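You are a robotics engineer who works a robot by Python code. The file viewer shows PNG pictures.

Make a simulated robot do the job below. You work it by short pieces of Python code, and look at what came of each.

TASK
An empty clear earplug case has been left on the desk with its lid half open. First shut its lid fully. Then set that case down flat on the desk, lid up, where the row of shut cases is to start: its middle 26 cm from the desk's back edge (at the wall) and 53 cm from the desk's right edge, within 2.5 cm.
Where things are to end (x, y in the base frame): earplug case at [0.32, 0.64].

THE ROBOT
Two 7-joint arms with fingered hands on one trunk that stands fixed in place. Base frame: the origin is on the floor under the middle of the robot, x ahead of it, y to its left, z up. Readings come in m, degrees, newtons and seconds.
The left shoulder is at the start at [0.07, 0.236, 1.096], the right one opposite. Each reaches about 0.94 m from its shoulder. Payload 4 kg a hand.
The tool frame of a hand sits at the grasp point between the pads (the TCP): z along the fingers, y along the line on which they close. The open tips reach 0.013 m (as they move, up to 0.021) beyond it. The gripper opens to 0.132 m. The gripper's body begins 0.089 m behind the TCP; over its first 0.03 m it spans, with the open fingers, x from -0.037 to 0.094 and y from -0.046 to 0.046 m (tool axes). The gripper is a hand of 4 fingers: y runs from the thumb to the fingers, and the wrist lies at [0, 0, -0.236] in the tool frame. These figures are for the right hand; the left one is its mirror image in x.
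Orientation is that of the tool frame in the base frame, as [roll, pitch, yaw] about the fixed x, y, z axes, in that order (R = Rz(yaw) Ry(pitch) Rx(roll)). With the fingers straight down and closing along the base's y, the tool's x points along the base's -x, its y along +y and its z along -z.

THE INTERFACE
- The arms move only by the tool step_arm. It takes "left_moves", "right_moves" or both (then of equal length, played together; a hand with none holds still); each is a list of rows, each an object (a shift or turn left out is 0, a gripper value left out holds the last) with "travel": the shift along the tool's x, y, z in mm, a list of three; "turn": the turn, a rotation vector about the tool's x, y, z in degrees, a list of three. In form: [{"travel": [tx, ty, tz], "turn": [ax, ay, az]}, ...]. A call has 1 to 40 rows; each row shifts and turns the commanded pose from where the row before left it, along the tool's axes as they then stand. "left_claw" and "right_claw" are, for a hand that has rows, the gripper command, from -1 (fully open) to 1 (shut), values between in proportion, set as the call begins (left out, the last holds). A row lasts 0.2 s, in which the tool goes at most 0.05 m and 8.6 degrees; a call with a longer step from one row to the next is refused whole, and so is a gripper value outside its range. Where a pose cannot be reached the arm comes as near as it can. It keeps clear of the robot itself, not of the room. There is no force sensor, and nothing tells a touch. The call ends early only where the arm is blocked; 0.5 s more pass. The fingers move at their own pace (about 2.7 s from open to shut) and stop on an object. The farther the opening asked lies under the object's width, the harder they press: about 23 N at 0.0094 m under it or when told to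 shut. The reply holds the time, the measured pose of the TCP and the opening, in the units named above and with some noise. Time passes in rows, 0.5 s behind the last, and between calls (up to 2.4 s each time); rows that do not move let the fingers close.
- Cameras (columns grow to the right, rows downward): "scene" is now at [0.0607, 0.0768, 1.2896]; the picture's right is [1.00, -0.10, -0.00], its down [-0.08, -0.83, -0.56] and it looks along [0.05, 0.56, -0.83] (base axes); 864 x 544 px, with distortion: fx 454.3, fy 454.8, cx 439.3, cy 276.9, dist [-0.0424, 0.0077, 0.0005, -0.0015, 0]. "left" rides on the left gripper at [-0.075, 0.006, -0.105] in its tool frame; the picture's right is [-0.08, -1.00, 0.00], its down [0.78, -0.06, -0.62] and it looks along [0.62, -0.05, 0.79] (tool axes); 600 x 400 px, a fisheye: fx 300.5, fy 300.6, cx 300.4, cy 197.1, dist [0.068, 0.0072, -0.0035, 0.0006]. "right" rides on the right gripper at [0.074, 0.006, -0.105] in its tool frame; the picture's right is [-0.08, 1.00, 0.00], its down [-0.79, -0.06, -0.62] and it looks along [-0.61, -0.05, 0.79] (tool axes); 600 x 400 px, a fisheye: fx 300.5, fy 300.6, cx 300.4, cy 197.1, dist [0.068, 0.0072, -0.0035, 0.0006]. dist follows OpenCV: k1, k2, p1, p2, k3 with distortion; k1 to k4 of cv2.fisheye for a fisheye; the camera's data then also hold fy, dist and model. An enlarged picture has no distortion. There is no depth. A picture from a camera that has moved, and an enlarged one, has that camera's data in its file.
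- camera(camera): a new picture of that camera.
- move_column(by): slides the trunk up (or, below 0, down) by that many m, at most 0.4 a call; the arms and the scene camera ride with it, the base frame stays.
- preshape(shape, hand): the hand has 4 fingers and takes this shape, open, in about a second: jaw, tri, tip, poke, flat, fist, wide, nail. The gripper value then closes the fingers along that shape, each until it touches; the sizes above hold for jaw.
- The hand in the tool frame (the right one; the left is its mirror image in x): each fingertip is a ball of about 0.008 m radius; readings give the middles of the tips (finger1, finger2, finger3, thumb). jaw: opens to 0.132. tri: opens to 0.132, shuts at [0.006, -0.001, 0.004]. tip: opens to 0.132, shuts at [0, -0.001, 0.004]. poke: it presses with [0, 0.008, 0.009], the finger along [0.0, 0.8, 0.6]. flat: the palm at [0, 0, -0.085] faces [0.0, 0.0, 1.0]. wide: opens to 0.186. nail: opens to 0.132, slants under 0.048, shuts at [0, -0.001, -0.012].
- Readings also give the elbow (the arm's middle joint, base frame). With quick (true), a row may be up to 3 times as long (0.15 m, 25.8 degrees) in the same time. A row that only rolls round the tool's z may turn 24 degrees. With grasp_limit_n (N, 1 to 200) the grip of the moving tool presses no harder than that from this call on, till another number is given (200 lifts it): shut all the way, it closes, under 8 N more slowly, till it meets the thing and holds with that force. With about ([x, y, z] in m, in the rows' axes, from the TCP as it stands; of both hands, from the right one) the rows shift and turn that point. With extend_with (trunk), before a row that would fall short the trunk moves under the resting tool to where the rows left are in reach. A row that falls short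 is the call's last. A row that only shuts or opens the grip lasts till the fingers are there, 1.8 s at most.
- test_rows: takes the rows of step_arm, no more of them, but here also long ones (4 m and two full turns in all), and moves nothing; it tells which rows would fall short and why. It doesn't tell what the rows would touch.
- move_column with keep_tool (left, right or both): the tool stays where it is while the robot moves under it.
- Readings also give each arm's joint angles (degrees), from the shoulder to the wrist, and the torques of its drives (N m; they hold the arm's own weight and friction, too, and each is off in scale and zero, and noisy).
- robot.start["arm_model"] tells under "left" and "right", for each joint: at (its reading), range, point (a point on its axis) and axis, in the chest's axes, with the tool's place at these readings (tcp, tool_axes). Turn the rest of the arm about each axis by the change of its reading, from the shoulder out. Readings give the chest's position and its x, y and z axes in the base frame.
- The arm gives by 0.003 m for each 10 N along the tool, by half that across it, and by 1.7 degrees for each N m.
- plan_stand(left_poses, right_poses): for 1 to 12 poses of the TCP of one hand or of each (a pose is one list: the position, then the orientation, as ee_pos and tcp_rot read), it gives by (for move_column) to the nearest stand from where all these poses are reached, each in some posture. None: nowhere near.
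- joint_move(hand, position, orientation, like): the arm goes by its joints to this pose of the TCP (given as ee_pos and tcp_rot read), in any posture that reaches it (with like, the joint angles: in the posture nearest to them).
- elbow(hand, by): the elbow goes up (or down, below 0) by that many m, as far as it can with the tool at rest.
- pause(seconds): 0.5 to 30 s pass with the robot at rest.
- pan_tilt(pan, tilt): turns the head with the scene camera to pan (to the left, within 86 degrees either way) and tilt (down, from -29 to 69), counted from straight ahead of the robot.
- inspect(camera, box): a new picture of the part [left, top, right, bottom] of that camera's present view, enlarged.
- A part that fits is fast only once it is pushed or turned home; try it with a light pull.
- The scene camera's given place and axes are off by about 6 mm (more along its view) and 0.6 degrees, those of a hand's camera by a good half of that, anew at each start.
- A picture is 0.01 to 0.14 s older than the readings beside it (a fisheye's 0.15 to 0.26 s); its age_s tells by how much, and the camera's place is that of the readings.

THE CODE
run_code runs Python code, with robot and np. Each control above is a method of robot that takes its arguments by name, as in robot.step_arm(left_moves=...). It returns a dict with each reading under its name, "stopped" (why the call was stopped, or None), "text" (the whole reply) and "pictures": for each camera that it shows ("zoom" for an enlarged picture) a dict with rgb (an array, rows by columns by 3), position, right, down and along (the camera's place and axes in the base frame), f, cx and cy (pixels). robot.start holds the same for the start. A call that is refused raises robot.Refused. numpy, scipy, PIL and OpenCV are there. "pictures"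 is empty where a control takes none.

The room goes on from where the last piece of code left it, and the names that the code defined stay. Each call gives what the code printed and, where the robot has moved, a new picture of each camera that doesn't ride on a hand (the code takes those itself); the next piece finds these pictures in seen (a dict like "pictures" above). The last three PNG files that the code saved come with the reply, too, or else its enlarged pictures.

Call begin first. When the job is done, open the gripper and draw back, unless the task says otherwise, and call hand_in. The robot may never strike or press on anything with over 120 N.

Request:
begin()

```text
The code runs in /workdir/runs/start0.
time: 0.0
left_ee_pos: [0.4326, 0.46, 0.9624]
left_tcp_rot: [-179.9, 0.0, 180.0]
left_gripper_width: 0.1318
left_shape: jaw
left_fingertips: [[-0.0238, 0.0734, 0.0049], [0.0002, 0.0743, 0.0047], [0.0229, 0.0735, 0.0052], [0.0008, -0.0764, 0.0033]]
left_joint angles: [-8.2, 135.7, 3.5, 110.6, -63.8, 38.8, -145.1]
left_joint torques: [10.47, 12.69, 5.58, -5.59, 0.1, -0.02, 0.07]
left_elbow: [0.1365, 0.4768, 1.3369]
right_ee_pos: [0.4784, 0.0874, 1.1108]
right_tcp_rot: [-179.9, 0.0, 180.0]
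right_gripper_width: 0.1318
right_shape: jaw
right_fingertips: [[0.0231, 0.0736, 0.0053], [-0.0003, 0.0738, 0.0047], [-0.0236, 0.0743, 0.0044], [0.0007, -0.0739, 0.0037]]
right_joint angles: [146.5, -12.7, -116.9, 65.8, -83.8, 65.6, 67.9]
right_joint torques: [12.86, 7.03, 2.97, -5.7, 0.05, 0.13, -0.07]
right_elbow: [0.2627, -0.131, 1.3664]
trunk travel left (down, up): [-0.575, 0.365]
chest position: [0.0025, 0.0027, 1.0956]
chest axes: [[1.0, 0.0, -0.0028], [0.0, 1.0, -0.0021], [0.0028, 0.0021, 1.0]]
head pan, tilt: [84.5, 55.9]
at 0 s; pictures: scene
```

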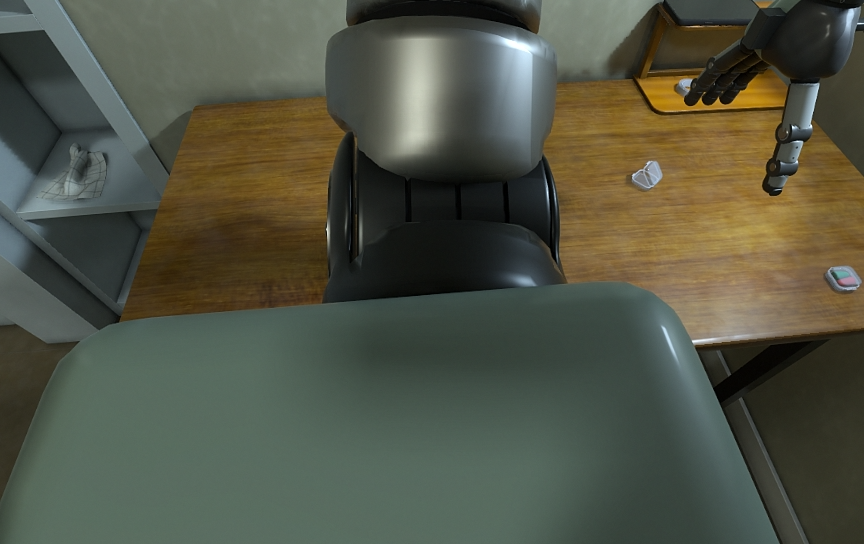

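```python
import numpy as np, json
from PIL import Image
print({k:(v if k not in('pictures','text') else '...') for k,v in robot.start.items()})
p=robot.start['pictures']['scene']
print({k:v for k,v in p.items() if k!='rgb'})
r=robot.inspect(camera='scene',box=[600,140,700,210]); Image.fromarray(r['pictures']['zoom']['rgb']).save('z1.png')
print({k:v for k,v in r['pictures']['zoom'].items() if k!='rgb'})
r=robot.camera(camera='left'); Image.fromarray(r['pictures']['left']['rgb']).save('l.png')
print({k:v for k,v in r['pictures']['left'].items() if k!='rgb'})
r=robot.camera(camera='right'); Image.fromarray(r['pictures']['right']['rgb']).save('r.png')
```

```text
{'stopped': None, 'text': '...', 'time': 0.0, 'left_ee_pos': [0.4326, 0.46, 0.9624], 'left_tcp_rot': [-179.9, 0.0, 180.0], 'left_gripper_width': 0.1318, 'left_shape': 'jaw', 'left_fingertips': [[-0.0238, 0.0734, 0.0049], [0.0002, 0.0743, 0.0047], [0.0229, 0.0735, 0.0052], [0.0008, -0.0764, 0.0033]], 'left_joint angles': [-8.2, 135.7, 3.5, 110.6, -63.8, 38.8, -145.1], 'left_joint torques': [10.47, 12.69, 5.58, -5.59, 0.1, -0.02, 0.07], 'left_elbow': [0.1365, 0.4768, 1.3369], 'right_ee_pos': [0.4784, 0.0874, 1.1108], 'right_tcp_rot': [-179.9, 0.0, 180.0], 'right_gripper_width': 0.1318, 'right_shape': 'jaw', 'right_fingertips': [[0.0231, 0.0736, 0.0053], [-0.0003, 0.0738, 0.0047], [-0.0236, 0.0743, 0.0044], [0.0007, -0.0739, 0.0037]], 'right_joint angles': [146.5, -12.7, -116.9, 65.8, -83.8, 65.6, 67.9], 'right_joint torques': [12.86, 7.03, 2.97, -5.7, 0.05, 0.13, -0.07], 'right_elbow': [0.2627, -0.131, 1.3664], 'trunk travel left (down, up)': [-0.575, 0.365], 'chest position': [0.0025, 0.0027, 1.0956], 'chest axes': [[1.0, 0.0, -0.0028], [0.0, 1.0, -0.0021], [0.0028, 0.0021, 1.0]], 'head pan, tilt': [84.5, 55.9], 'pictures':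 '...', 'arm_model': {'left': {'at': [-8.19, 135.69, 3.52, 110.57, -63.83, 38.81, -145.07], 'range': [[-66.0, 170.0], [-23.0, 147.0], [-147.0, 147.0], [2.0, 144.0], [-84.0, 84.0], [-115.0, 115.0], [-172.0, 172.0]], 'point': [[0.067, 0.1599, 0.0008], [0.067, 0.2332, 0.001], [0.0774, 0.3058, 0.0749], [0.1329, 0.4739, 0.2445], [0.3978, 0.4138, 0.169], [0.4262, 0.4543, 0.1081], [0.4265, 0.4545, 0.0531]], 'axis': [[0.0, -1.0, -0.0021], [0.9902, 0.0003, -0.1397], [-0.0999, -0.6971, -0.71], [-0.0365, 0.7157, -0.6975], [-0.4429, -0.6372, -0.6307], [-0.8201, 0.5723, -0.0022], [-0.0047, -0.0028, 1.0]], 'slides': [False, False, False, False, False, False, False], 'tcp': [0.4273, 0.455, -0.1282], 'tool_axes': [[-1.0, -0.0005, -0.0047], [-0.0005, 1.0, 0.0028], [0.0047, 0.0028, -1.0]]}, 'right': {'at': [146.5, -12.75, -116.88, 65.77, -83.77, 65.62, 67.87], 'range': [[-66.0, 170.0], [-23.0, 147.0], [-147.0, 147.0], [2.0, 144.0], [-84.0, 84.0], [-115.0, 115.0], [-172.0, 172.0]], 'point': [[0.067, -0.1646, 0.0001], [0.067, -0.2378, 0.0], [0.1228, -0.215, 0.0849], [0.2616, -0.1345, 0.2703], [0.404, 0.1083, 0.2876], [0.4704, 0.0815, 0.2555], [0.4706, 0.0816, 0.2005]], 'axis': [[0.0, -1.0, -0.0021], [0.8355, 0.0012, -0.5496], [0.536, 0.2189, 0.8153], [-0.8, 0.4401, 0.4078], [0.3782, -0.1577, 0.9122], [0.3762, 0.9265, 0.0042], [0.0047, 0.0026, -1.0]], 'slides': [False, False, False, False, False, False, False], 'tcp': [0.4715, 0.0821, 0.0191], 'tool_axes': [[-1.0, -0.0004, -0.0047], [-0.0005, 1.0, 0.0026], [0.0047, 0.0026, -1.0]]}}}
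{'position': array([0.0607, 0.0768, 1.2896]), 'right': array([ 0.9954, -0.096 , -0.0025]), 'down': array([-0.0811, -0.8258, -0.5581]), 'along': array([ 0.0515,  0.5558, -0.8297]), 'f': 454.3, 'cx': 439.3, 'cy': 276.9, 'fy': 454.8, 'dist': array([-0.0424,  0.0077,  0.0005, -0.0015,  0.    ]), 'model': 'radial', 'age_s': 0.139}
{'position': array([0.0607, 0.0768, 1.2896]), 'right': array([ 0.9954, -0.096 , -0.0025]), 'down': array([-0.0811, -0.8258, -0.5581]), 'along': array([ 0.0515,  0.5558, -0.8297]), 'f': 3424.6, 'cx': -1181.6, 'cy': 1051.7, 'age_s': 0.139}
{'position': array([0.5073, 0.4662, 1.0669]), 'right': array([ 7.920e-02, -9.969e-01, -1.000e-04]), 'down': array([-0.7835, -0.0623,  0.6182]), 'along': array([-0.6162, -0.049 , -0.7861]), 'f': 300.5, 'cx': 300.4, 'cy': 197.1, 'fy': 300.6, 'dist': array([ 0.068 ,  0.0072, -0.0035,  0.0006]), 'model': 'fisheye', 'age_s': 0.204}
at 0 s; pictures: z1.png, l.png, r.png
```

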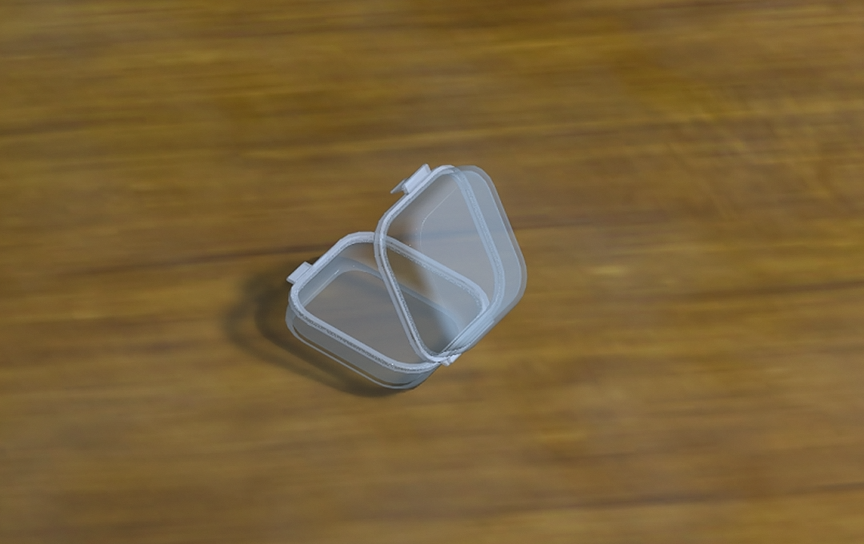

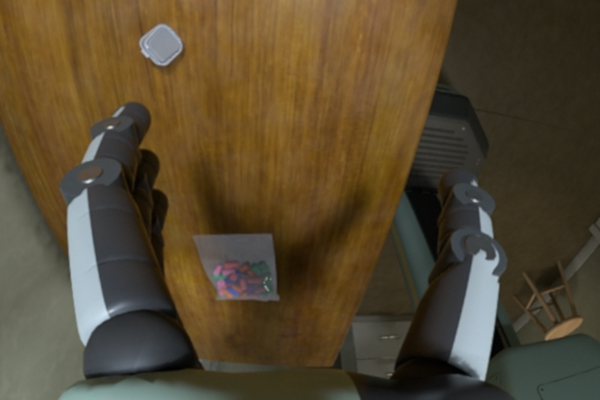

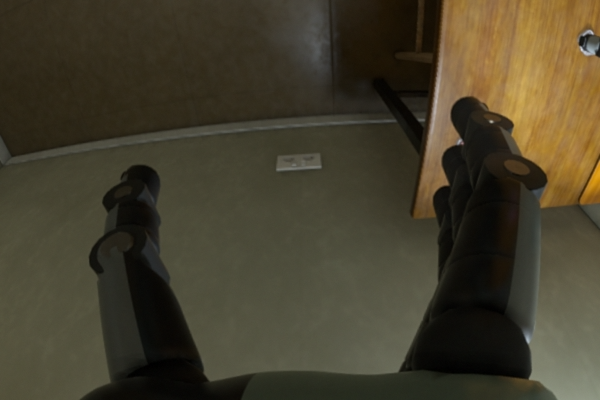

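```python
import cv2
from scipy.spatial.transform import Rotation as Rot
def ray(p,u,v):
    fy=p.get('fy',p['f'])
    K=np.array([[p['f'],0,p['cx']],[0,fy,p['cy']],[0,0,1.]])
    pt=np.array([[[u,v]]],float)
    m=p.get('model')
    if m=='fisheye': xy=cv2.fisheye.undistortPoints(pt,K,np.array(p['dist'],float))[0,0]
    elif m=='radial': xy=cv2.undistortPoints(pt,K,np.array(p['dist'],float))[0,0]
    else: xy=np.array([(u-p['cx'])/p['f'],(v-p['cy'])/fy])
    d=xy[0]*np.array(p['right'])+xy[1]*np.array(p['down'])+np.array(p['along'])
    return np.array(p['position']),d/np.linalg.norm(d)
def onz(p,u,v,z):
    o,d=ray(p,u,v); return o+d*(z-o[2])/d[2]
def proj(p,X):
    X=np.atleast_2d(X)-np.array(p['position'])
    c=np.stack([X@p['right'],X@p['down'],X@p['along']],1)
    fy=p.get('fy',p['f'])
    K=np.array([[p['f'],0,p['cx']],[0,fy,p['cy']],[0,0,1.]])
    m=p.get('model')
    if m=='fisheye': return cv2.fisheye.projectPoints(c[None],np.zeros(3),np.zeros(3),K,np.array(p['dist'],float))[0][0]
    if m=='radial': return cv2.projectPoints(c,np.zeros(3),np.zeros(3),K,np.array(p['dist'],float))[0][:,0]
    return np.stack([c[:,0]/c[:,2]*p['f']+p['cx'],c[:,1]/c[:,2]*fy+p['cy']],1)
def tri(obs):
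    A=np.zeros((3,3));b=np.zeros(3);rs=[]
    for p,u,v in obs:
        o,d=ray(p,u,v);M=np.eye(3)-np.outer(d,d);A+=M;b+=M@o;rs.append((o,M))
    X=np.linalg.solve(A,b)
    return X,[round(float(np.linalg.norm(M@(X-o))),4) for o,M in rs]
def save(p,n): Image.fromarray(p['rgb']).save(n)
np.set_printoptions(precision=4,suppress=True)
S0=robot.start['pictures']['scene']
L0=robot.camera(camera='left')['pictures']['left']
print(tri([(S0,647,176),(L0,160,45)]))
Lz=robot.inspect(camera='left',box=[110,5,210,85])['pictures']['zoom']; save(Lz,'lz.png')
r=robot.pan_tilt(pan=50,tilt=45)
print(r['text'])
```

```text
(array([0.4552, 0.5999, 0.7648]), [0.0038, 0.0038])
time: 1.4
left_ee_pos: [0.4325, 0.4601, 0.9623]
left_tcp_rot: [-179.9, -0.1, 180.0]
left_gripper_width: 0.1318
left_shape: jaw
left_fingertips: [[-0.0238, 0.0734, 0.0049], [0.0002, 0.0743, 0.0047], [0.0229, 0.0735, 0.0052], [0.0008, -0.0764, 0.0033]]
left_joint angles: [-8.2, 135.7, 3.5, 110.5, -63.8, 38.9, -145.1]
left_joint torques: [10.72, 12.81, 5.73, -5.61, 0.07, -0.03, 0.06]
left_elbow: [0.1365, 0.4768, 1.3369]
right_ee_pos: [0.4781, 0.0876, 1.1108]
right_tcp_rot: [-179.8, -0.1, 180.0]
right_gripper_width: 0.1318
right_shape: jaw
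right_fingertips: [[0.0231, 0.0736, 0.0053], [-0.0003, 0.0738, 0.0047], [-0.0236, 0.0743, 0.0044], [0.0007, -0.0739, 0.0037]]
right_joint angles: [146.6, -12.9, -117.0, 65.7, -83.8, 65.8, 67.7]
right_joint torques: [12.85, 6.79, 3.22, -5.55, 0.1, 0.1, -0.1]
right_elbow: [0.2653, -0.1307, 1.3648]
trunk travel left (down, up): [-0.575, 0.365]
chest position: [0.0025, 0.0027, 1.0956]
chest axes: [[1.0, 0.0, -0.0028], [0.0, 1.0, -0.0021], [0.0028, 0.0021, 1.0]]
head pan, tilt: [49.9, 44.9]
at 1 s; pictures: scene, lz.png
```

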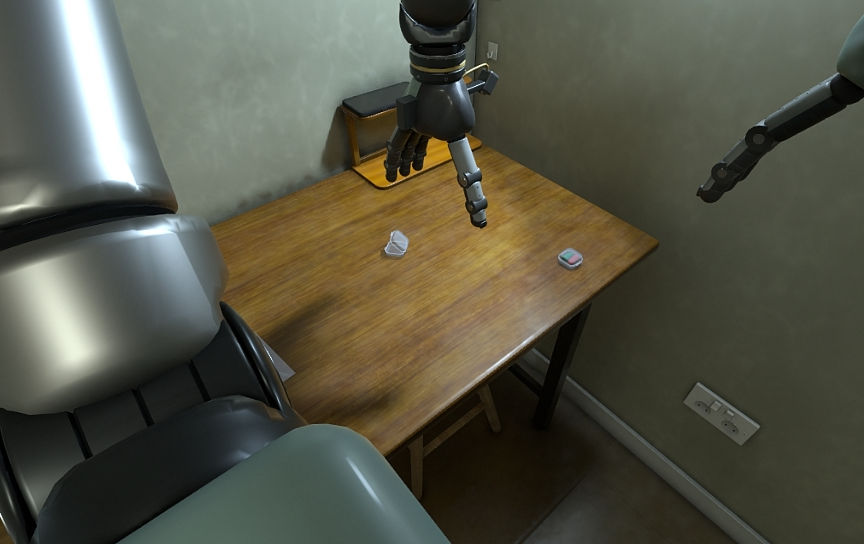

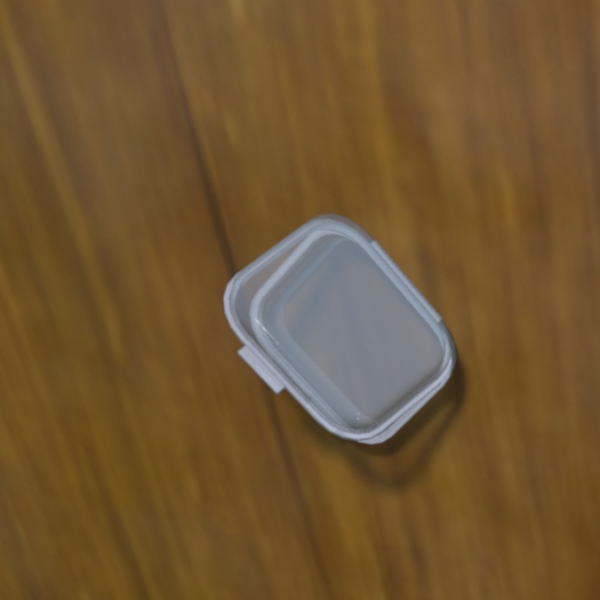

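```python
S1=seen['scene']
Z1=robot.inspect(camera='scene',box=[362,218,432,268])['pictures']['zoom']; save(Z1,'z1.png')
Z2=robot.inspect(camera='scene',box=[535,233,605,283])['pictures']['zoom']; save(Z2,'z2.png')
print({k:v for k,v in Z1.items() if k!='rgb'},Z1['rgb'].shape)
print({k:v for k,v in Lz.items() if k!='rgb'})
for z in (0.74,0.75,0.76):
    print(z,onz(S1,658,244,z),onz(S1,485,143,z),onz(S1,385,455,z),onz(S0,197,105,z),onz(S0,630,79,z),onz(S0,700,345,z))
```

```text
{'position': array([0.1087, 0.0681, 1.3049]), 'right': array([ 0.7651, -0.6439, -0.0008]), 'down': array([-0.4566, -0.5417, -0.7057]), 'along': array([ 0.454 ,  0.5403, -0.7085]), 'f': 4934.3, 'cx': 891.9, 'cy': 640.0, 'age_s': 0.112} (544, 864, 3)
{'position': array([0.5073, 0.4662, 1.0669]), 'right': array([ 0.0792, -0.9969, -0.0001]), 'down': array([-0.7835, -0.0623,  0.6182]), 'along': array([-0.6162, -0.049 , -0.7861]), 'f': 1226.4, 'cx': 992.7, 'cy': 1044.2, 'age_s': 0.204}
0.74 [0.8482 0.2969 0.74  ] [0.862  0.7862 0.74  ] [0.2131 0.2996 0.74  ] [-0.3477  0.9051  0.74  ] [0.5436 0.9057 0.74  ] [0.4328 0.3014 0.74  ]
0.75 [0.8351 0.2929 0.75  ] [0.8487 0.7735 0.75  ] [0.2112 0.2955 0.75  ] [-0.3403  0.89    0.75  ] [0.5349 0.8907 0.75  ] [0.4261 0.2973 0.75  ]
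0.76 [0.822  0.2888 0.76  ] [0.8354 0.7608 0.76  ] [0.2094 0.2914 0.76  ] [-0.3329  0.875   0.76  ] [0.5261 0.8756 0.76  ] [0.4193 0.2932 0.76  ]
at 1 s; pictures: z1.png, z2.png
```

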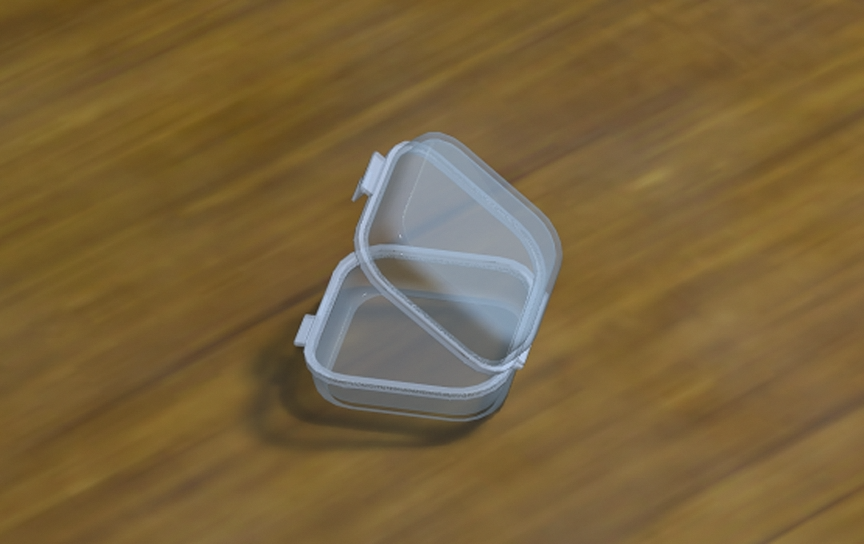

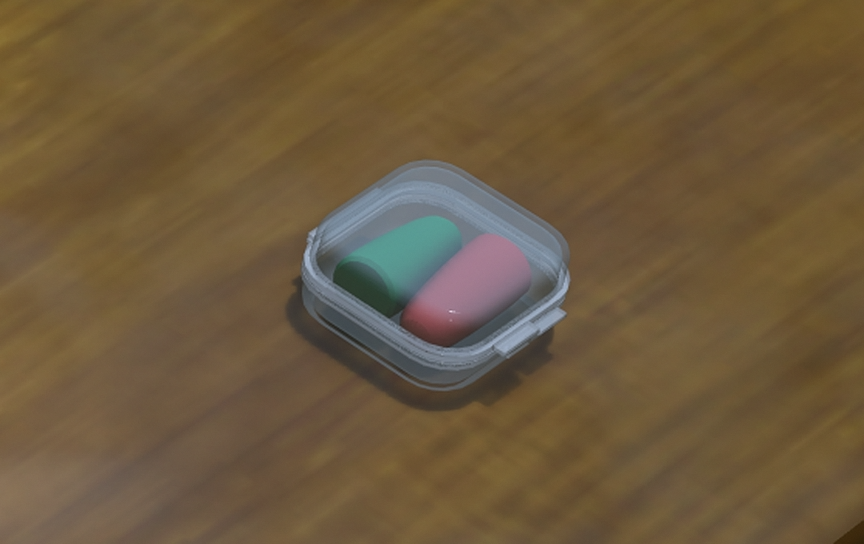

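```python
print('lid tab',tri([(Z1,365,175),(Lz,258,372)]))
print('hinge near',tri([(Z1,524,362),(Lz,440,322)]))
for z in (0.755,0.76):
    print('hinge',onz(Lz,373,240,z),onz(Lz,440,322,z))
    print('base tab',onz(Z1,303,330,z), 'hinge near',onz(Z1,524,362,z))
    for uv in [(312,368),(345,258),(535,268),(505,385)]: print(onz(Z1,*uv,z))
help(robot.test_rows)
```

```text
lid tab (array([0.4488, 0.6127, 0.7787]), [0.0027, 0.0027])
hinge near (array([0.457 , 0.5828, 0.7524]), [0.0031, 0.0031])
hinge [0.47   0.5959 0.755 ] [0.4556 0.5847 0.755 ]
base tab [0.4328 0.6073 0.755 ] hinge near [0.4563 0.577  0.755 ]
[0.4284 0.5986 0.755 ]
[0.449  0.6179 0.755 ]
[0.4722 0.5949 0.755 ]
[0.4504 0.5745 0.755 ]
hinge [0.4706 0.5939 0.76  ] [0.4565 0.5828 0.76  ]
base tab [0.4298 0.6024 0.76  ] hinge near [0.4531 0.5724 0.76  ]
[0.4255 0.5937 0.76  ]
[0.4459 0.6129 0.76  ]
[0.4689 0.5901 0.76  ]
[0.4473 0.5699 0.76  ]
Help on function call in module __main__:

call(**given)
at 1 s; pictures: none, as the robot has not moved
```

```python
state={}
def upd(r):
    state['r']=r
    if r.get('stopped'): print('STOPPED',r['stopped'])
    return r
def pose(r=None):
    r=r or state['r']
    return np.array(r['left_ee_pos']),Rot.from_euler('xyz',r['left_tcp_rot'],degrees=True)
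def Rdown(ydeg):
    a=np.radians(ydeg); y=np.array([np.cos(a),np.sin(a),0]); z=np.array([0,0,-1.]); x=np.cross(y,z)
    return Rot.from_matrix(np.stack([x,y,z],1))
def rows_to(p0,R0,p1,R1,step=0.03,ang=7,n=None):
    rv=(R0.inv()*R1).as_rotvec()
    n=n or max(1,int(np.ceil(max(np.linalg.norm(p1-p0)/step,np.degrees(np.linalg.norm(rv))/ang))))
    rows=[]
    for i in range(n):
        Ri=R0*Rot.from_rotvec(rv*i/n)
        rows.append({'travel':[float(v) for v in Ri.inv().apply((p1-p0)/n)*1000],'turn':[float(v) for v in np.degrees(rv/n)]})
    return rows
def show(r=None):
    r=r or state['r']
    for k in ('time','left_ee_pos','left_tcp_rot','left_gripper_width','left_fingertips','left_joint angles','left_joint torques'): print(k,r[k])
def goto(p1,R1=None,step=0.03,ang=7,**kw):
    p0,R0=pose(); R1=R0 if R1 is None else R1
    return upd(robot.step_arm(left_moves=rows_to(p0,R0,np.array(p1,float),R1,step,ang),**kw))
upd(robot.pause(seconds=0.5))
p0,R0=pose()
rows=rows_to(p0,R0,np.array([0.452,0.597,0.86]),Rdown(130))
print(robot.test_rows(left_moves=rows)['text'])
```

```text
every row is in reach
left fingertips at the last pose, as now bent (base frame): [[0.421, 0.666, 0.857], [0.403, 0.652, 0.857], [0.386, 0.637, 0.857], [0.5, 0.537, 0.858]]
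at 2 s; pictures: scene
```

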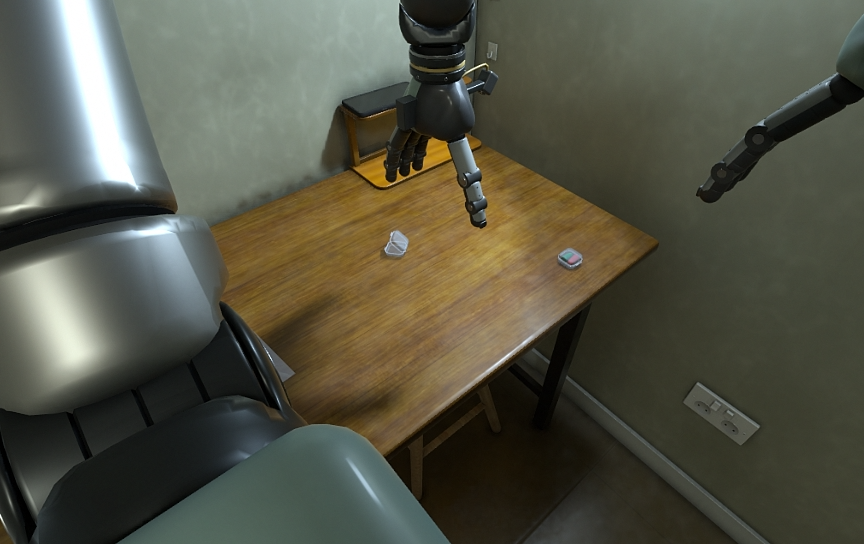

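```python
goto([0.452,0.597,0.86],Rdown(130)); show()
def zoom_at(cam,X,half=40,name=None,aspect=1.0):
    p=robot.camera(camera=cam)['pictures'][cam]
    u,v=proj(p,X)[0]
    z=robot.inspect(camera=cam,box=[int(u-half*aspect),int(v-half),int(u+half*aspect),int(v+half)])['pictures']['zoom']
    if name: save(z,name)
    return p,z
C=np.array([0.452,0.597,0.76])
L2,L2z=zoom_at('left',C,55,'lz.png'); save(L2,'l.png')
```

```text
time 4.3
left_ee_pos [0.4529, 0.5954, 0.8612]
left_tcp_rot [-180.0, 0.1, -140.0]
left_gripper_width 0.1318
left_fingertips [[-0.0238, 0.0734, 0.0049], [0.0002, 0.0743, 0.0047], [0.0229, 0.0735, 0.0052], [0.0008, -0.0764, 0.0033]]
left_joint angles [-22.7, 125.1, -2.3, 90.0, -60.4, 31.7, -124.7]
left_joint torques [12.22, 17.02, 5.76, -5.02, 0.05, -0.04, 0.04]
at 4 s; pictures: scene, lz.png, l.png
```

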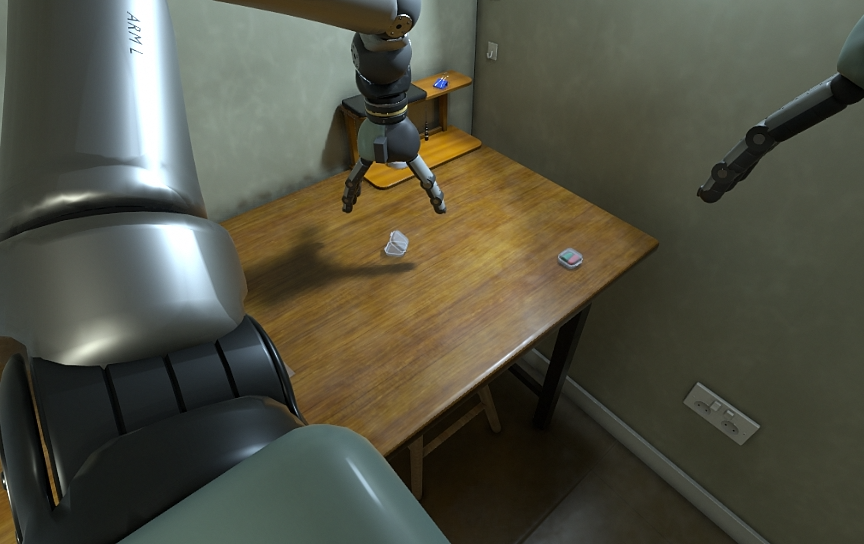

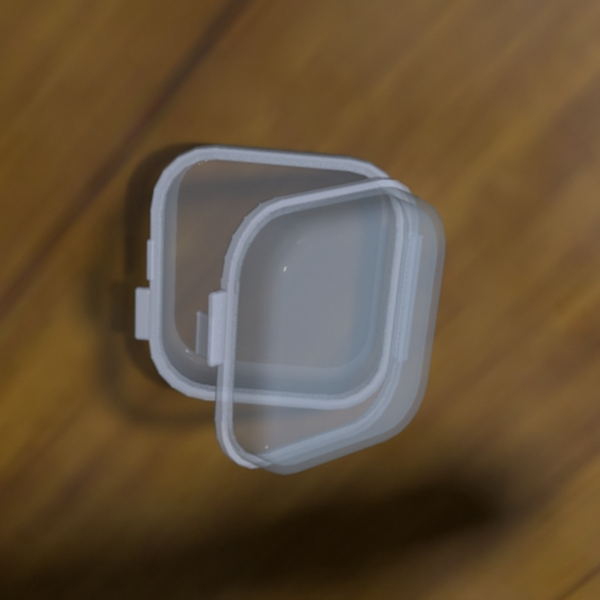

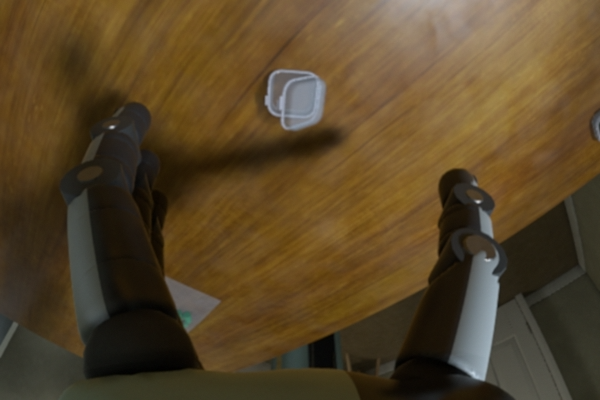

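```python
e=lambda d:np.array([np.cos(np.radians(d)),np.sin(np.radians(d)),0.])
goto(np.array([0.452,0.597,0.80])+0.06*e(40)); show()
upd(robot.pause(seconds=0.5))
L3,L3z=zoom_at('left',C,55,'lz.png'); save(L3,'l.png')
```

```text
time 5.6
left_ee_pos [0.4951, 0.6366, 0.8011]
left_tcp_rot [-180.0, 0.0, -140.0]
left_gripper_width 0.1318
left_fingertips [[-0.0238, 0.0734, 0.0049], [0.0002, 0.0743, 0.0047], [0.0229, 0.0735, 0.0052], [0.0008, -0.0764, 0.0033]]
left_joint angles [-43.8, 127.1, 3.6, 73.9, -50.3, 36.5, -126.0]
left_joint torques [15.22, 13.25, 4.08, -5.34, 0.11, -0.11, 0.08]
at 6 s; pictures: scene, lz.png, l.png
```

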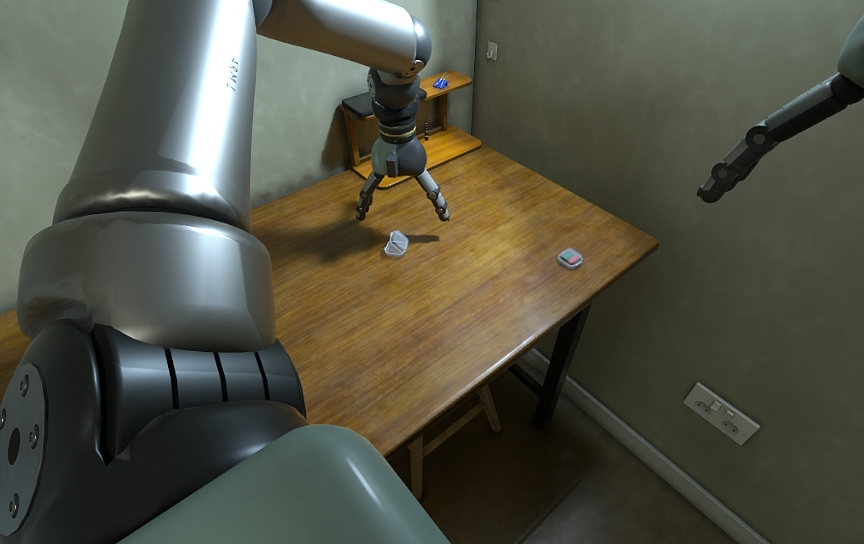

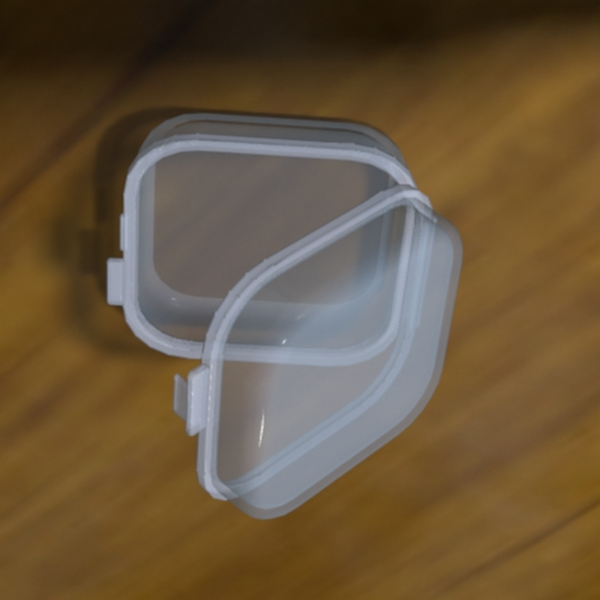

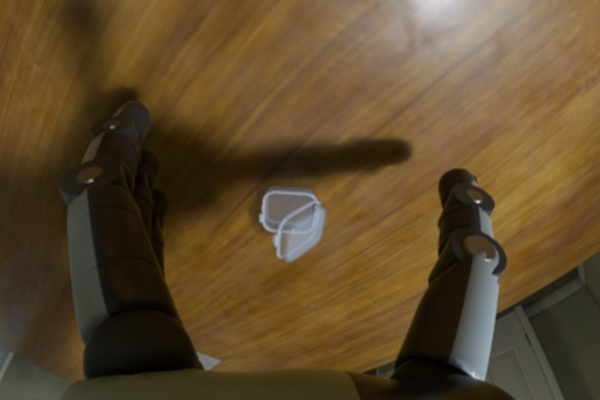

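```python
F={'basetab outer near':[(L2z,136,289),(L3z,108,259)],
'basetab outer far':[(L2z,135,338),(L3z,107,303)],
'lidtab near':[(L2z,210,293),(L3z,190,372)],
'lidtab far':[(L2z,208,363),(L3z,187,432)],
'hook near':[(L2z,197,312),(L3z,175,375)],
'hinge far':[(L2z,405,360),(L3z,420,326)],
}
for k,o in F.items(): print(k,tri(o))
print(tri([(L2z,135,338),(L3z,107,303),(Z1,294,345)]))
print(tri([(L2z,136,289),(L3z,108,259),(Z1,305,315)]))
print(tri([(L2z,210,293),(L3z,190,372),(Lz,238,351)]))
print(tri([(L2z,208,363),(L3z,187,432),(Lz,277,393)]))
```

```text
basetab outer near (array([0.4379, 0.617 , 0.7576]), [0.0003, 0.0003])
basetab outer far (array([0.4326, 0.6127, 0.7583]), [0.0003, 0.0003])
lidtab near (array([0.4532, 0.6145, 0.7863]), [0.0002, 0.0002])
lidtab far (array([0.4466, 0.609 , 0.787 ]), [0.0003, 0.0003])
hook near (array([0.4494, 0.6136, 0.7834]), [0.0002, 0.0002])
hinge far (array([0.458 , 0.5827, 0.7595]), [0.0, 0.0])
(array([0.4302, 0.6101, 0.7523]), [0.0013, 0.002, 0.0021])
(array([0.436 , 0.6149, 0.7524]), [0.0012, 0.0018, 0.002])
(array([0.4528, 0.6144, 0.786 ]), [0.0004, 0.0, 0.0004])
(array([0.4458, 0.6087, 0.7861]), [0.0007, 0.0001, 0.0006])
at 6 s; pictures: none, as the robot has not moved
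```

```python
zr=0.758
pts={'front1':(153,200),'front2':(149,345),'near1':(215,146),'near2':(355,157),'far1':(205,402),'far2':(335,409)}
P={k:onz(L2z,*v,zr) for k,v in pts.items()}
pts3={'front1':(125,185),'front2':(122,310),'near1':(180,138),'near2':(355,146),'far1':(230,362),'far2':(350,365)}
P3={k:onz(L3z,*v,zr) for k,v in pts3.items()}
for Q in (P,P3):
    for a,b in (('front2','front1'),('near2','near1'),('far2','far1')):
        d=Q[b]-Q[a]; print(a,Q[a],Q[b],np.degrees(np.arctan2(d[1],d[0])))
A=e(130.5);B=e(40.5)
def loc(X): return np.array([(X-C)@A,(X-C)@B,X[2]])
for Q in (P,P3): print({k:loc(v) for k,v in Q.items()})
for k,o in F.items(): print(k,loc(tri(o)[0]))
# bottom near edge
for z in (0.746,0.748,0.75,0.752): print(z,loc(onz(L3z,260,117,z)))
```

```text
front2 [0.4333 0.6103 0.758 ] [0.449 0.623 0.758] 38.980631567520575
near2 [0.4721 0.6073 0.758 ] [0.4601 0.6216 0.758 ] 130.15453571539933
far2 [0.4453 0.5843 0.758 ] [0.4326 0.5988 0.758 ] 131.15260868876868
front2 [0.4326 0.6106 0.758 ] [0.4484 0.6234 0.758 ] 38.927551245866695
near2 [0.4717 0.608  0.758 ] [0.4583 0.6233 0.758 ] 131.09350933469722
far2 [0.4459 0.5831 0.758 ] [0.4354 0.5946 0.758 ] 132.36349798879237
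{'front1': array([0.0217, 0.0146, 0.758 ]), 'front2': array([ 0.0222, -0.0056,  0.758 ]), 'near1': array([0.0135, 0.0221, 0.758 ]), 'near2': array([-0.0052,  0.022 ,  0.758 ]), 'far1': array([ 0.014 , -0.0136,  0.758 ]), 'far2': array([-0.0053, -0.0134,  0.758 ])}
{'front1': array([0.0224, 0.0144, 0.758 ]), 'front2': array([ 0.0229, -0.0059,  0.758 ]), 'near1': array([0.0159, 0.0219, 0.758 ]), 'near2': array([-0.0044,  0.0221,  0.758 ]), 'far1': array([ 0.009 , -0.0142,  0.758 ]), 'far2': array([-0.0066, -0.0137,  0.758 ])}
basetab outer near [0.0244 0.0023 0.7576]
basetab outer far [ 0.0245 -0.0046  0.7583]
lidtab near [0.0126 0.0123 0.7863]
lidtab far [0.0126 0.0037 0.787 ]
hook near [0.0143 0.0088 0.7834]
hinge far [-0.0148 -0.0047  0.7595]
0.746 [0.0068 0.0167 0.746 ]
0.748 [0.0068 0.0182 0.748 ]
0.75 [0.0068 0.0197 0.75  ]
0.752 [0.0068 0.0211 0.752 ]
at 6 s; pictures: none, as the robot has not moved
```

```python
def W(a,b,z): 
    X=C+a*A+b*B; X[2]=z; return X
goto(W(-0.01,0.004,0.85),Rdown(130.5))
r=upd(robot.preshape(shape='poke',hand='left')); show()
L4,L4z=zoom_at('left',C,80,'lz.png'); save(L4,'l.png')
Z=robot.inspect(camera='scene',box=[310,130,490,280])['pictures']['zoom']; save(Z,'z1.png')
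```

```text
time 8.7
left_ee_pos [0.4626, 0.5906, 0.8506]
left_tcp_rot [180.0, 0.2, -139.5]
left_gripper_width 0.0
left_fingertips [[-0.0228, 0.0085, -0.0292], [-0.0001, 0.0104, -0.0293], [0.0225, 0.0101, -0.0319], [0.0002, 0.0042, 0.0043]]
left_joint angles [-26.3, 125.1, 0.6, 88.9, -59.7, 31.2, -123.2]
left_joint torques [12.83, 16.23, 5.95, -5.06, 0.12, -0.06, 0.06]
at 9 s; pictures: scene, lz.png, l.png, z1.png
```

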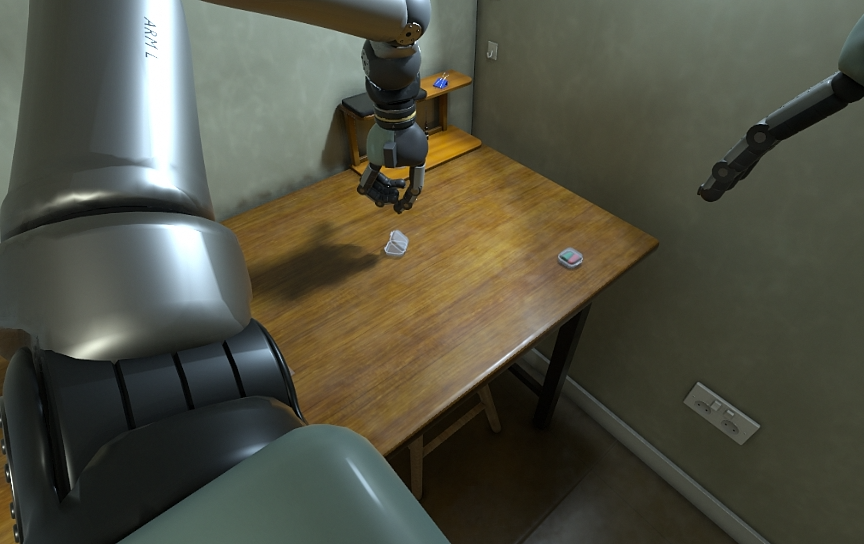

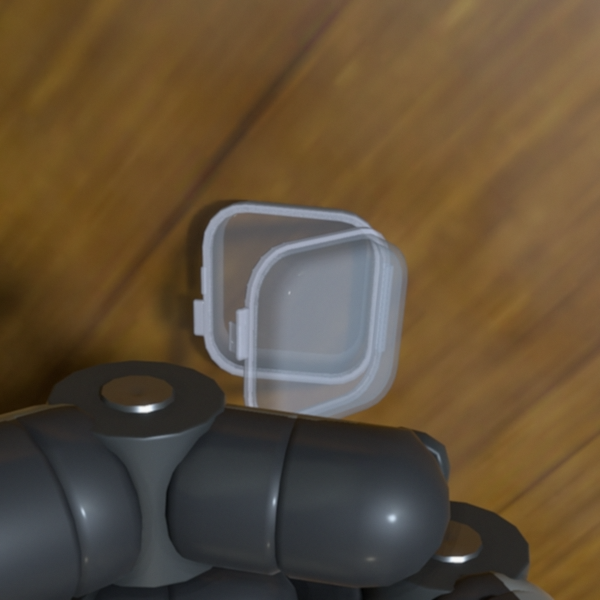

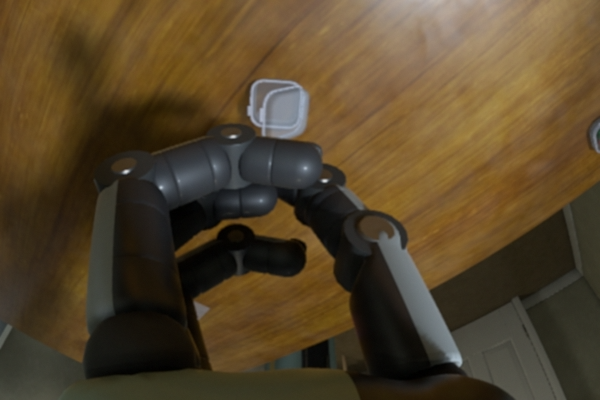

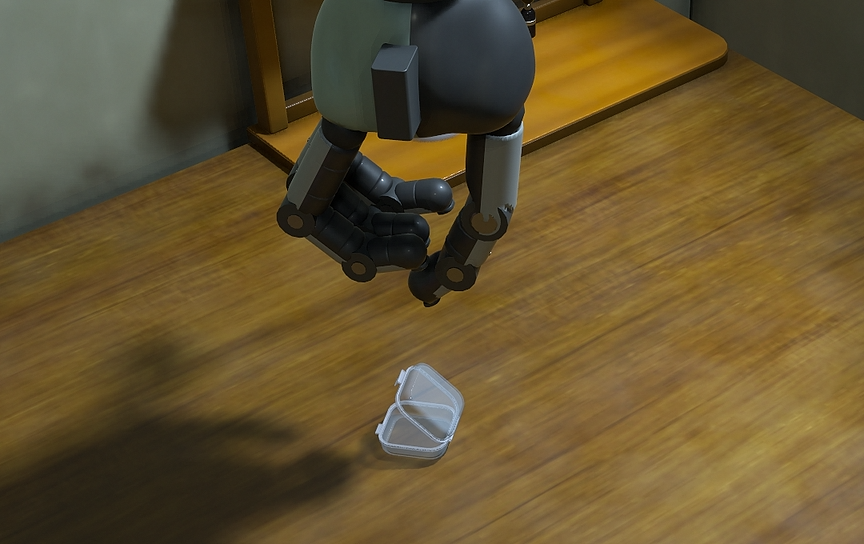

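```python
HA,HZ=-0.0148,0.759
def tcp_for(th,r,n,b=0.0045):
    t=np.radians(th)
    a=HA+r*np.cos(t)-n*np.sin(t); z=HZ+r*np.sin(t)+n*np.cos(t)
    return W(a-0.0042,b,z+0.0043)
Rp=Rdown(130.5)
pt=tcp_for(45,0.029,0.025); print(pt)
goto(pt+[0,0,0.015],Rp,step=0.015)
goto(pt,Rp,step=0.005); show()
def views(X=None,hs=30,hl=70):
    X=C if X is None else X
    a=zoom_at('scene',X+[0,0,0.01],hs,'z1.png',864/544)
    b=zoom_at('left',X,hl,'lz.png')
    return a,b
V=views()
```

```text
[0.4659 0.5876 0.8015]
time 10.8
left_ee_pos [0.4659, 0.588, 0.8022]
left_tcp_rot [-180.0, 0.0, -139.5]
left_gripper_width 0.0
left_fingertips [[-0.0235, 0.0105, -0.0331], [-0.0002, 0.0108, -0.0338], [0.0233, 0.0103, -0.0331], [-0.0004, 0.0001, 0.0035]]
left_joint angles [-33.0, 123.2, 2.3, 89.0, -54.9, 27.7, -120.8]
left_joint torques [13.55, 14.45, 5.55, -4.42, -0.02, -0.08, 0.09]
at 11 s; pictures: scene, z1.png, lz.png
```

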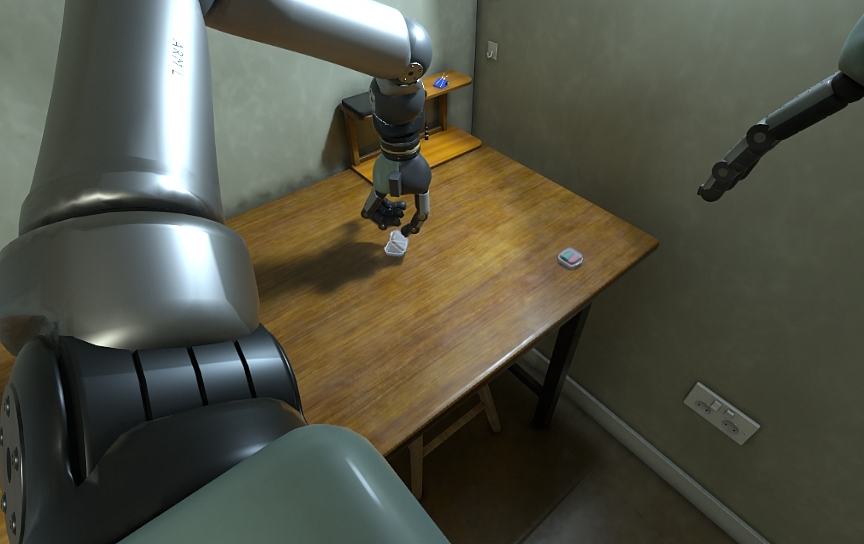

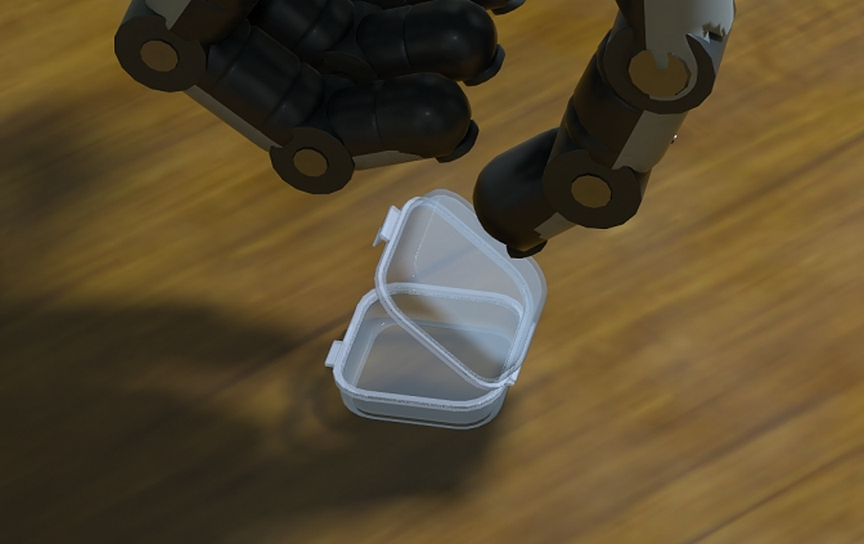

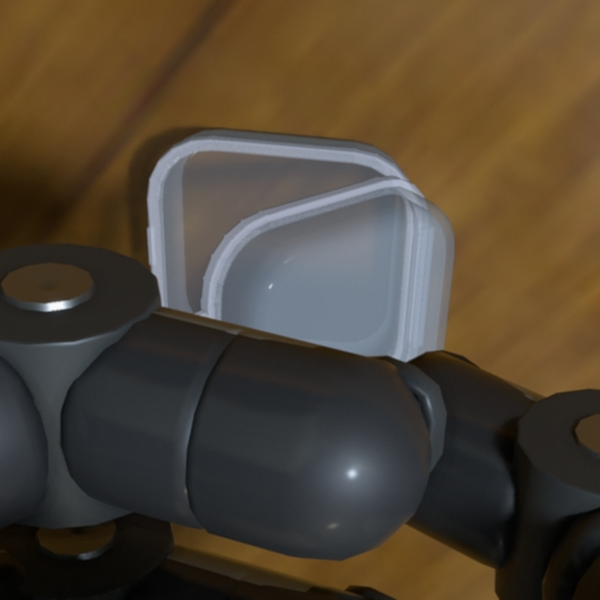

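```python
def tcp_for(th,r,n,b=0.0045):
    t=np.radians(th)
    a=HA+r*np.cos(t)-n*np.sin(t); z=HZ+r*np.sin(t)+n*np.cos(t)
    return W(a,b,z+0.0035)
def path(ps,step=0.003,**kw):
    p0,R0=pose(); rows=[]
    for p in ps:
        rows+=rows_to(p0,R0,p,R0,step); p0=p
    return upd(robot.step_arm(left_moves=rows,**kw))
path([tcp_for(45,0.029,0.017)]+[tcp_for(t,0.029-(45-t)*0.00007,0.017) for t in (40,35,30,25)]); show()
V=views()
```

```text
time 12.6
left_ee_pos [0.4551, 0.6019, 0.7889]
left_tcp_rot [-180.0, 0.0, -139.5]
left_gripper_width 0.0
left_fingertips [[-0.0235, 0.0105, -0.0331], [-0.0002, 0.0108, -0.0338], [0.0233, 0.0103, -0.0331], [-0.0004, 0.0001, 0.0035]]
left_joint angles [-32.4, 121.4, 0.1, 88.5, -54.0, 26.8, -122.7]
left_joint torques [12.54, 15.75, 5.51, -4.78, 0.14, 0.02, 0.07]
at 13 s; pictures: scene, z1.png, lz.png
```

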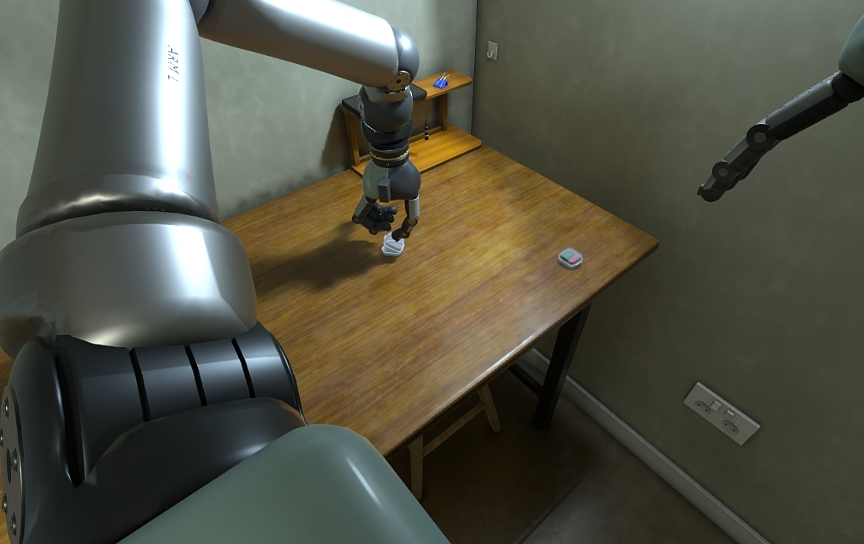

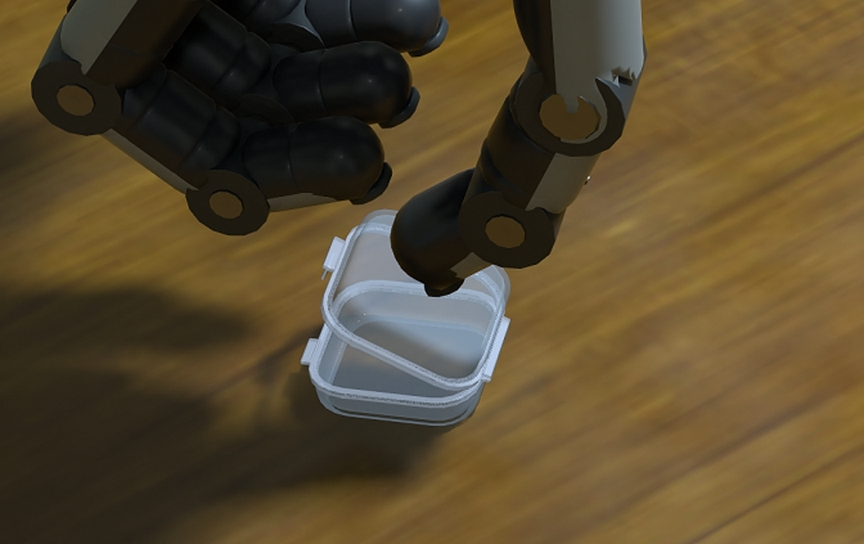

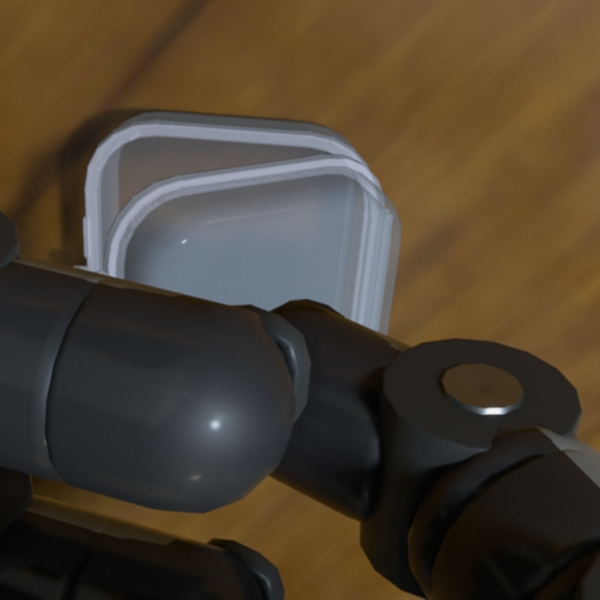

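```python
Lc=V[1][1]
print(loc(onz(Lc,86,190,zr)),loc(onz(Lc,160,124,zr)),loc(onz(Lc,300,130,zr)))
HA=-0.0098
path([tcp_for(t,0.024,0.0175) for t in (20,15,10,5)],step=0.002); show()
V=views()
```

```text
[0.027  0.0138 0.758 ] [0.0183 0.0226 0.758 ] [0.0022 0.0231 0.758 ]
time 14.6
left_ee_pos [0.4452, 0.6084, 0.782]
left_tcp_rot [-180.0, 0.0, -139.5]
left_gripper_width 0.0
left_fingertips [[-0.0235, 0.0105, -0.0331], [-0.0002, 0.0108, -0.0338], [0.0233, 0.0103, -0.0331], [-0.0004, 0.0001, 0.0035]]
left_joint angles [-31.5, 120.3, -1.5, 88.6, -53.6, 26.1, -123.7]
left_joint torques [11.77, 15.47, 5.58, -4.9, 0.15, -0.14, 0.01]
at 15 s; pictures: scene, z1.png, lz.png
```

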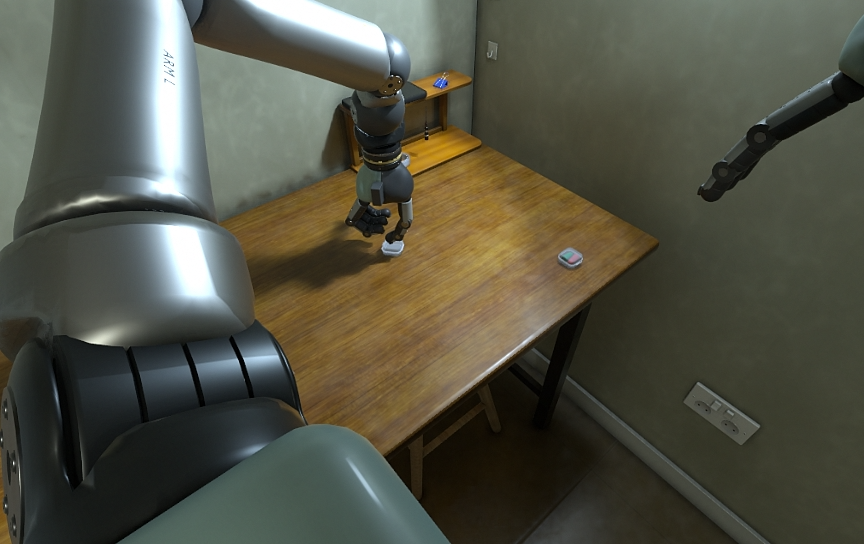

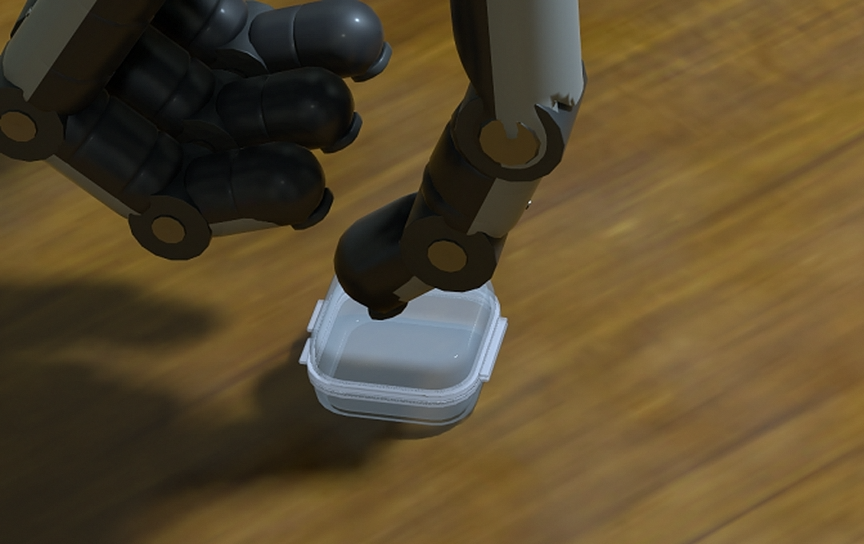

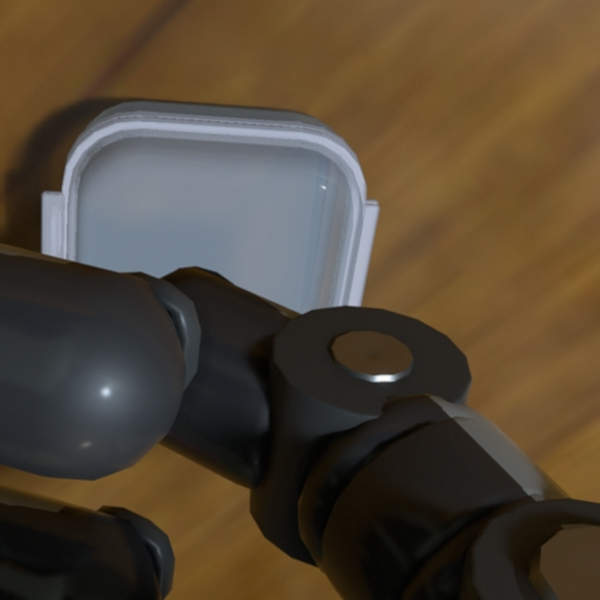

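```python
def dz(mm,n=2):
    r=upd(robot.step_arm(left_moves=[{'travel':[0,0,mm/n]}]*n+[{'travel':[0,0,0]}]))
    print(mm,r['left_ee_pos'],r['left_tcp_rot'],r['left_fingertips'][3],r['left_joint torques'])
for i in range(2): dz(2)
V=views(C+0.008*A,20,60)
```

```text
2 [0.4459, 0.6085, 0.7801] [-180.0, 0.0, -139.5] [0.0002, 0.0011, 0.0029] [11.22, 15.91, 5.34, -4.51, 0.17, -0.02, 0.1]
2 [0.4457, 0.6083, 0.7796] [-180.0, 0.1, -139.5] [0.0002, 0.0011, 0.0029] [10.64, 14.28, 4.5, -3.88, -0.08, -0.07, 0.04]
at 16 s; pictures: scene, z1.png, lz.png
```

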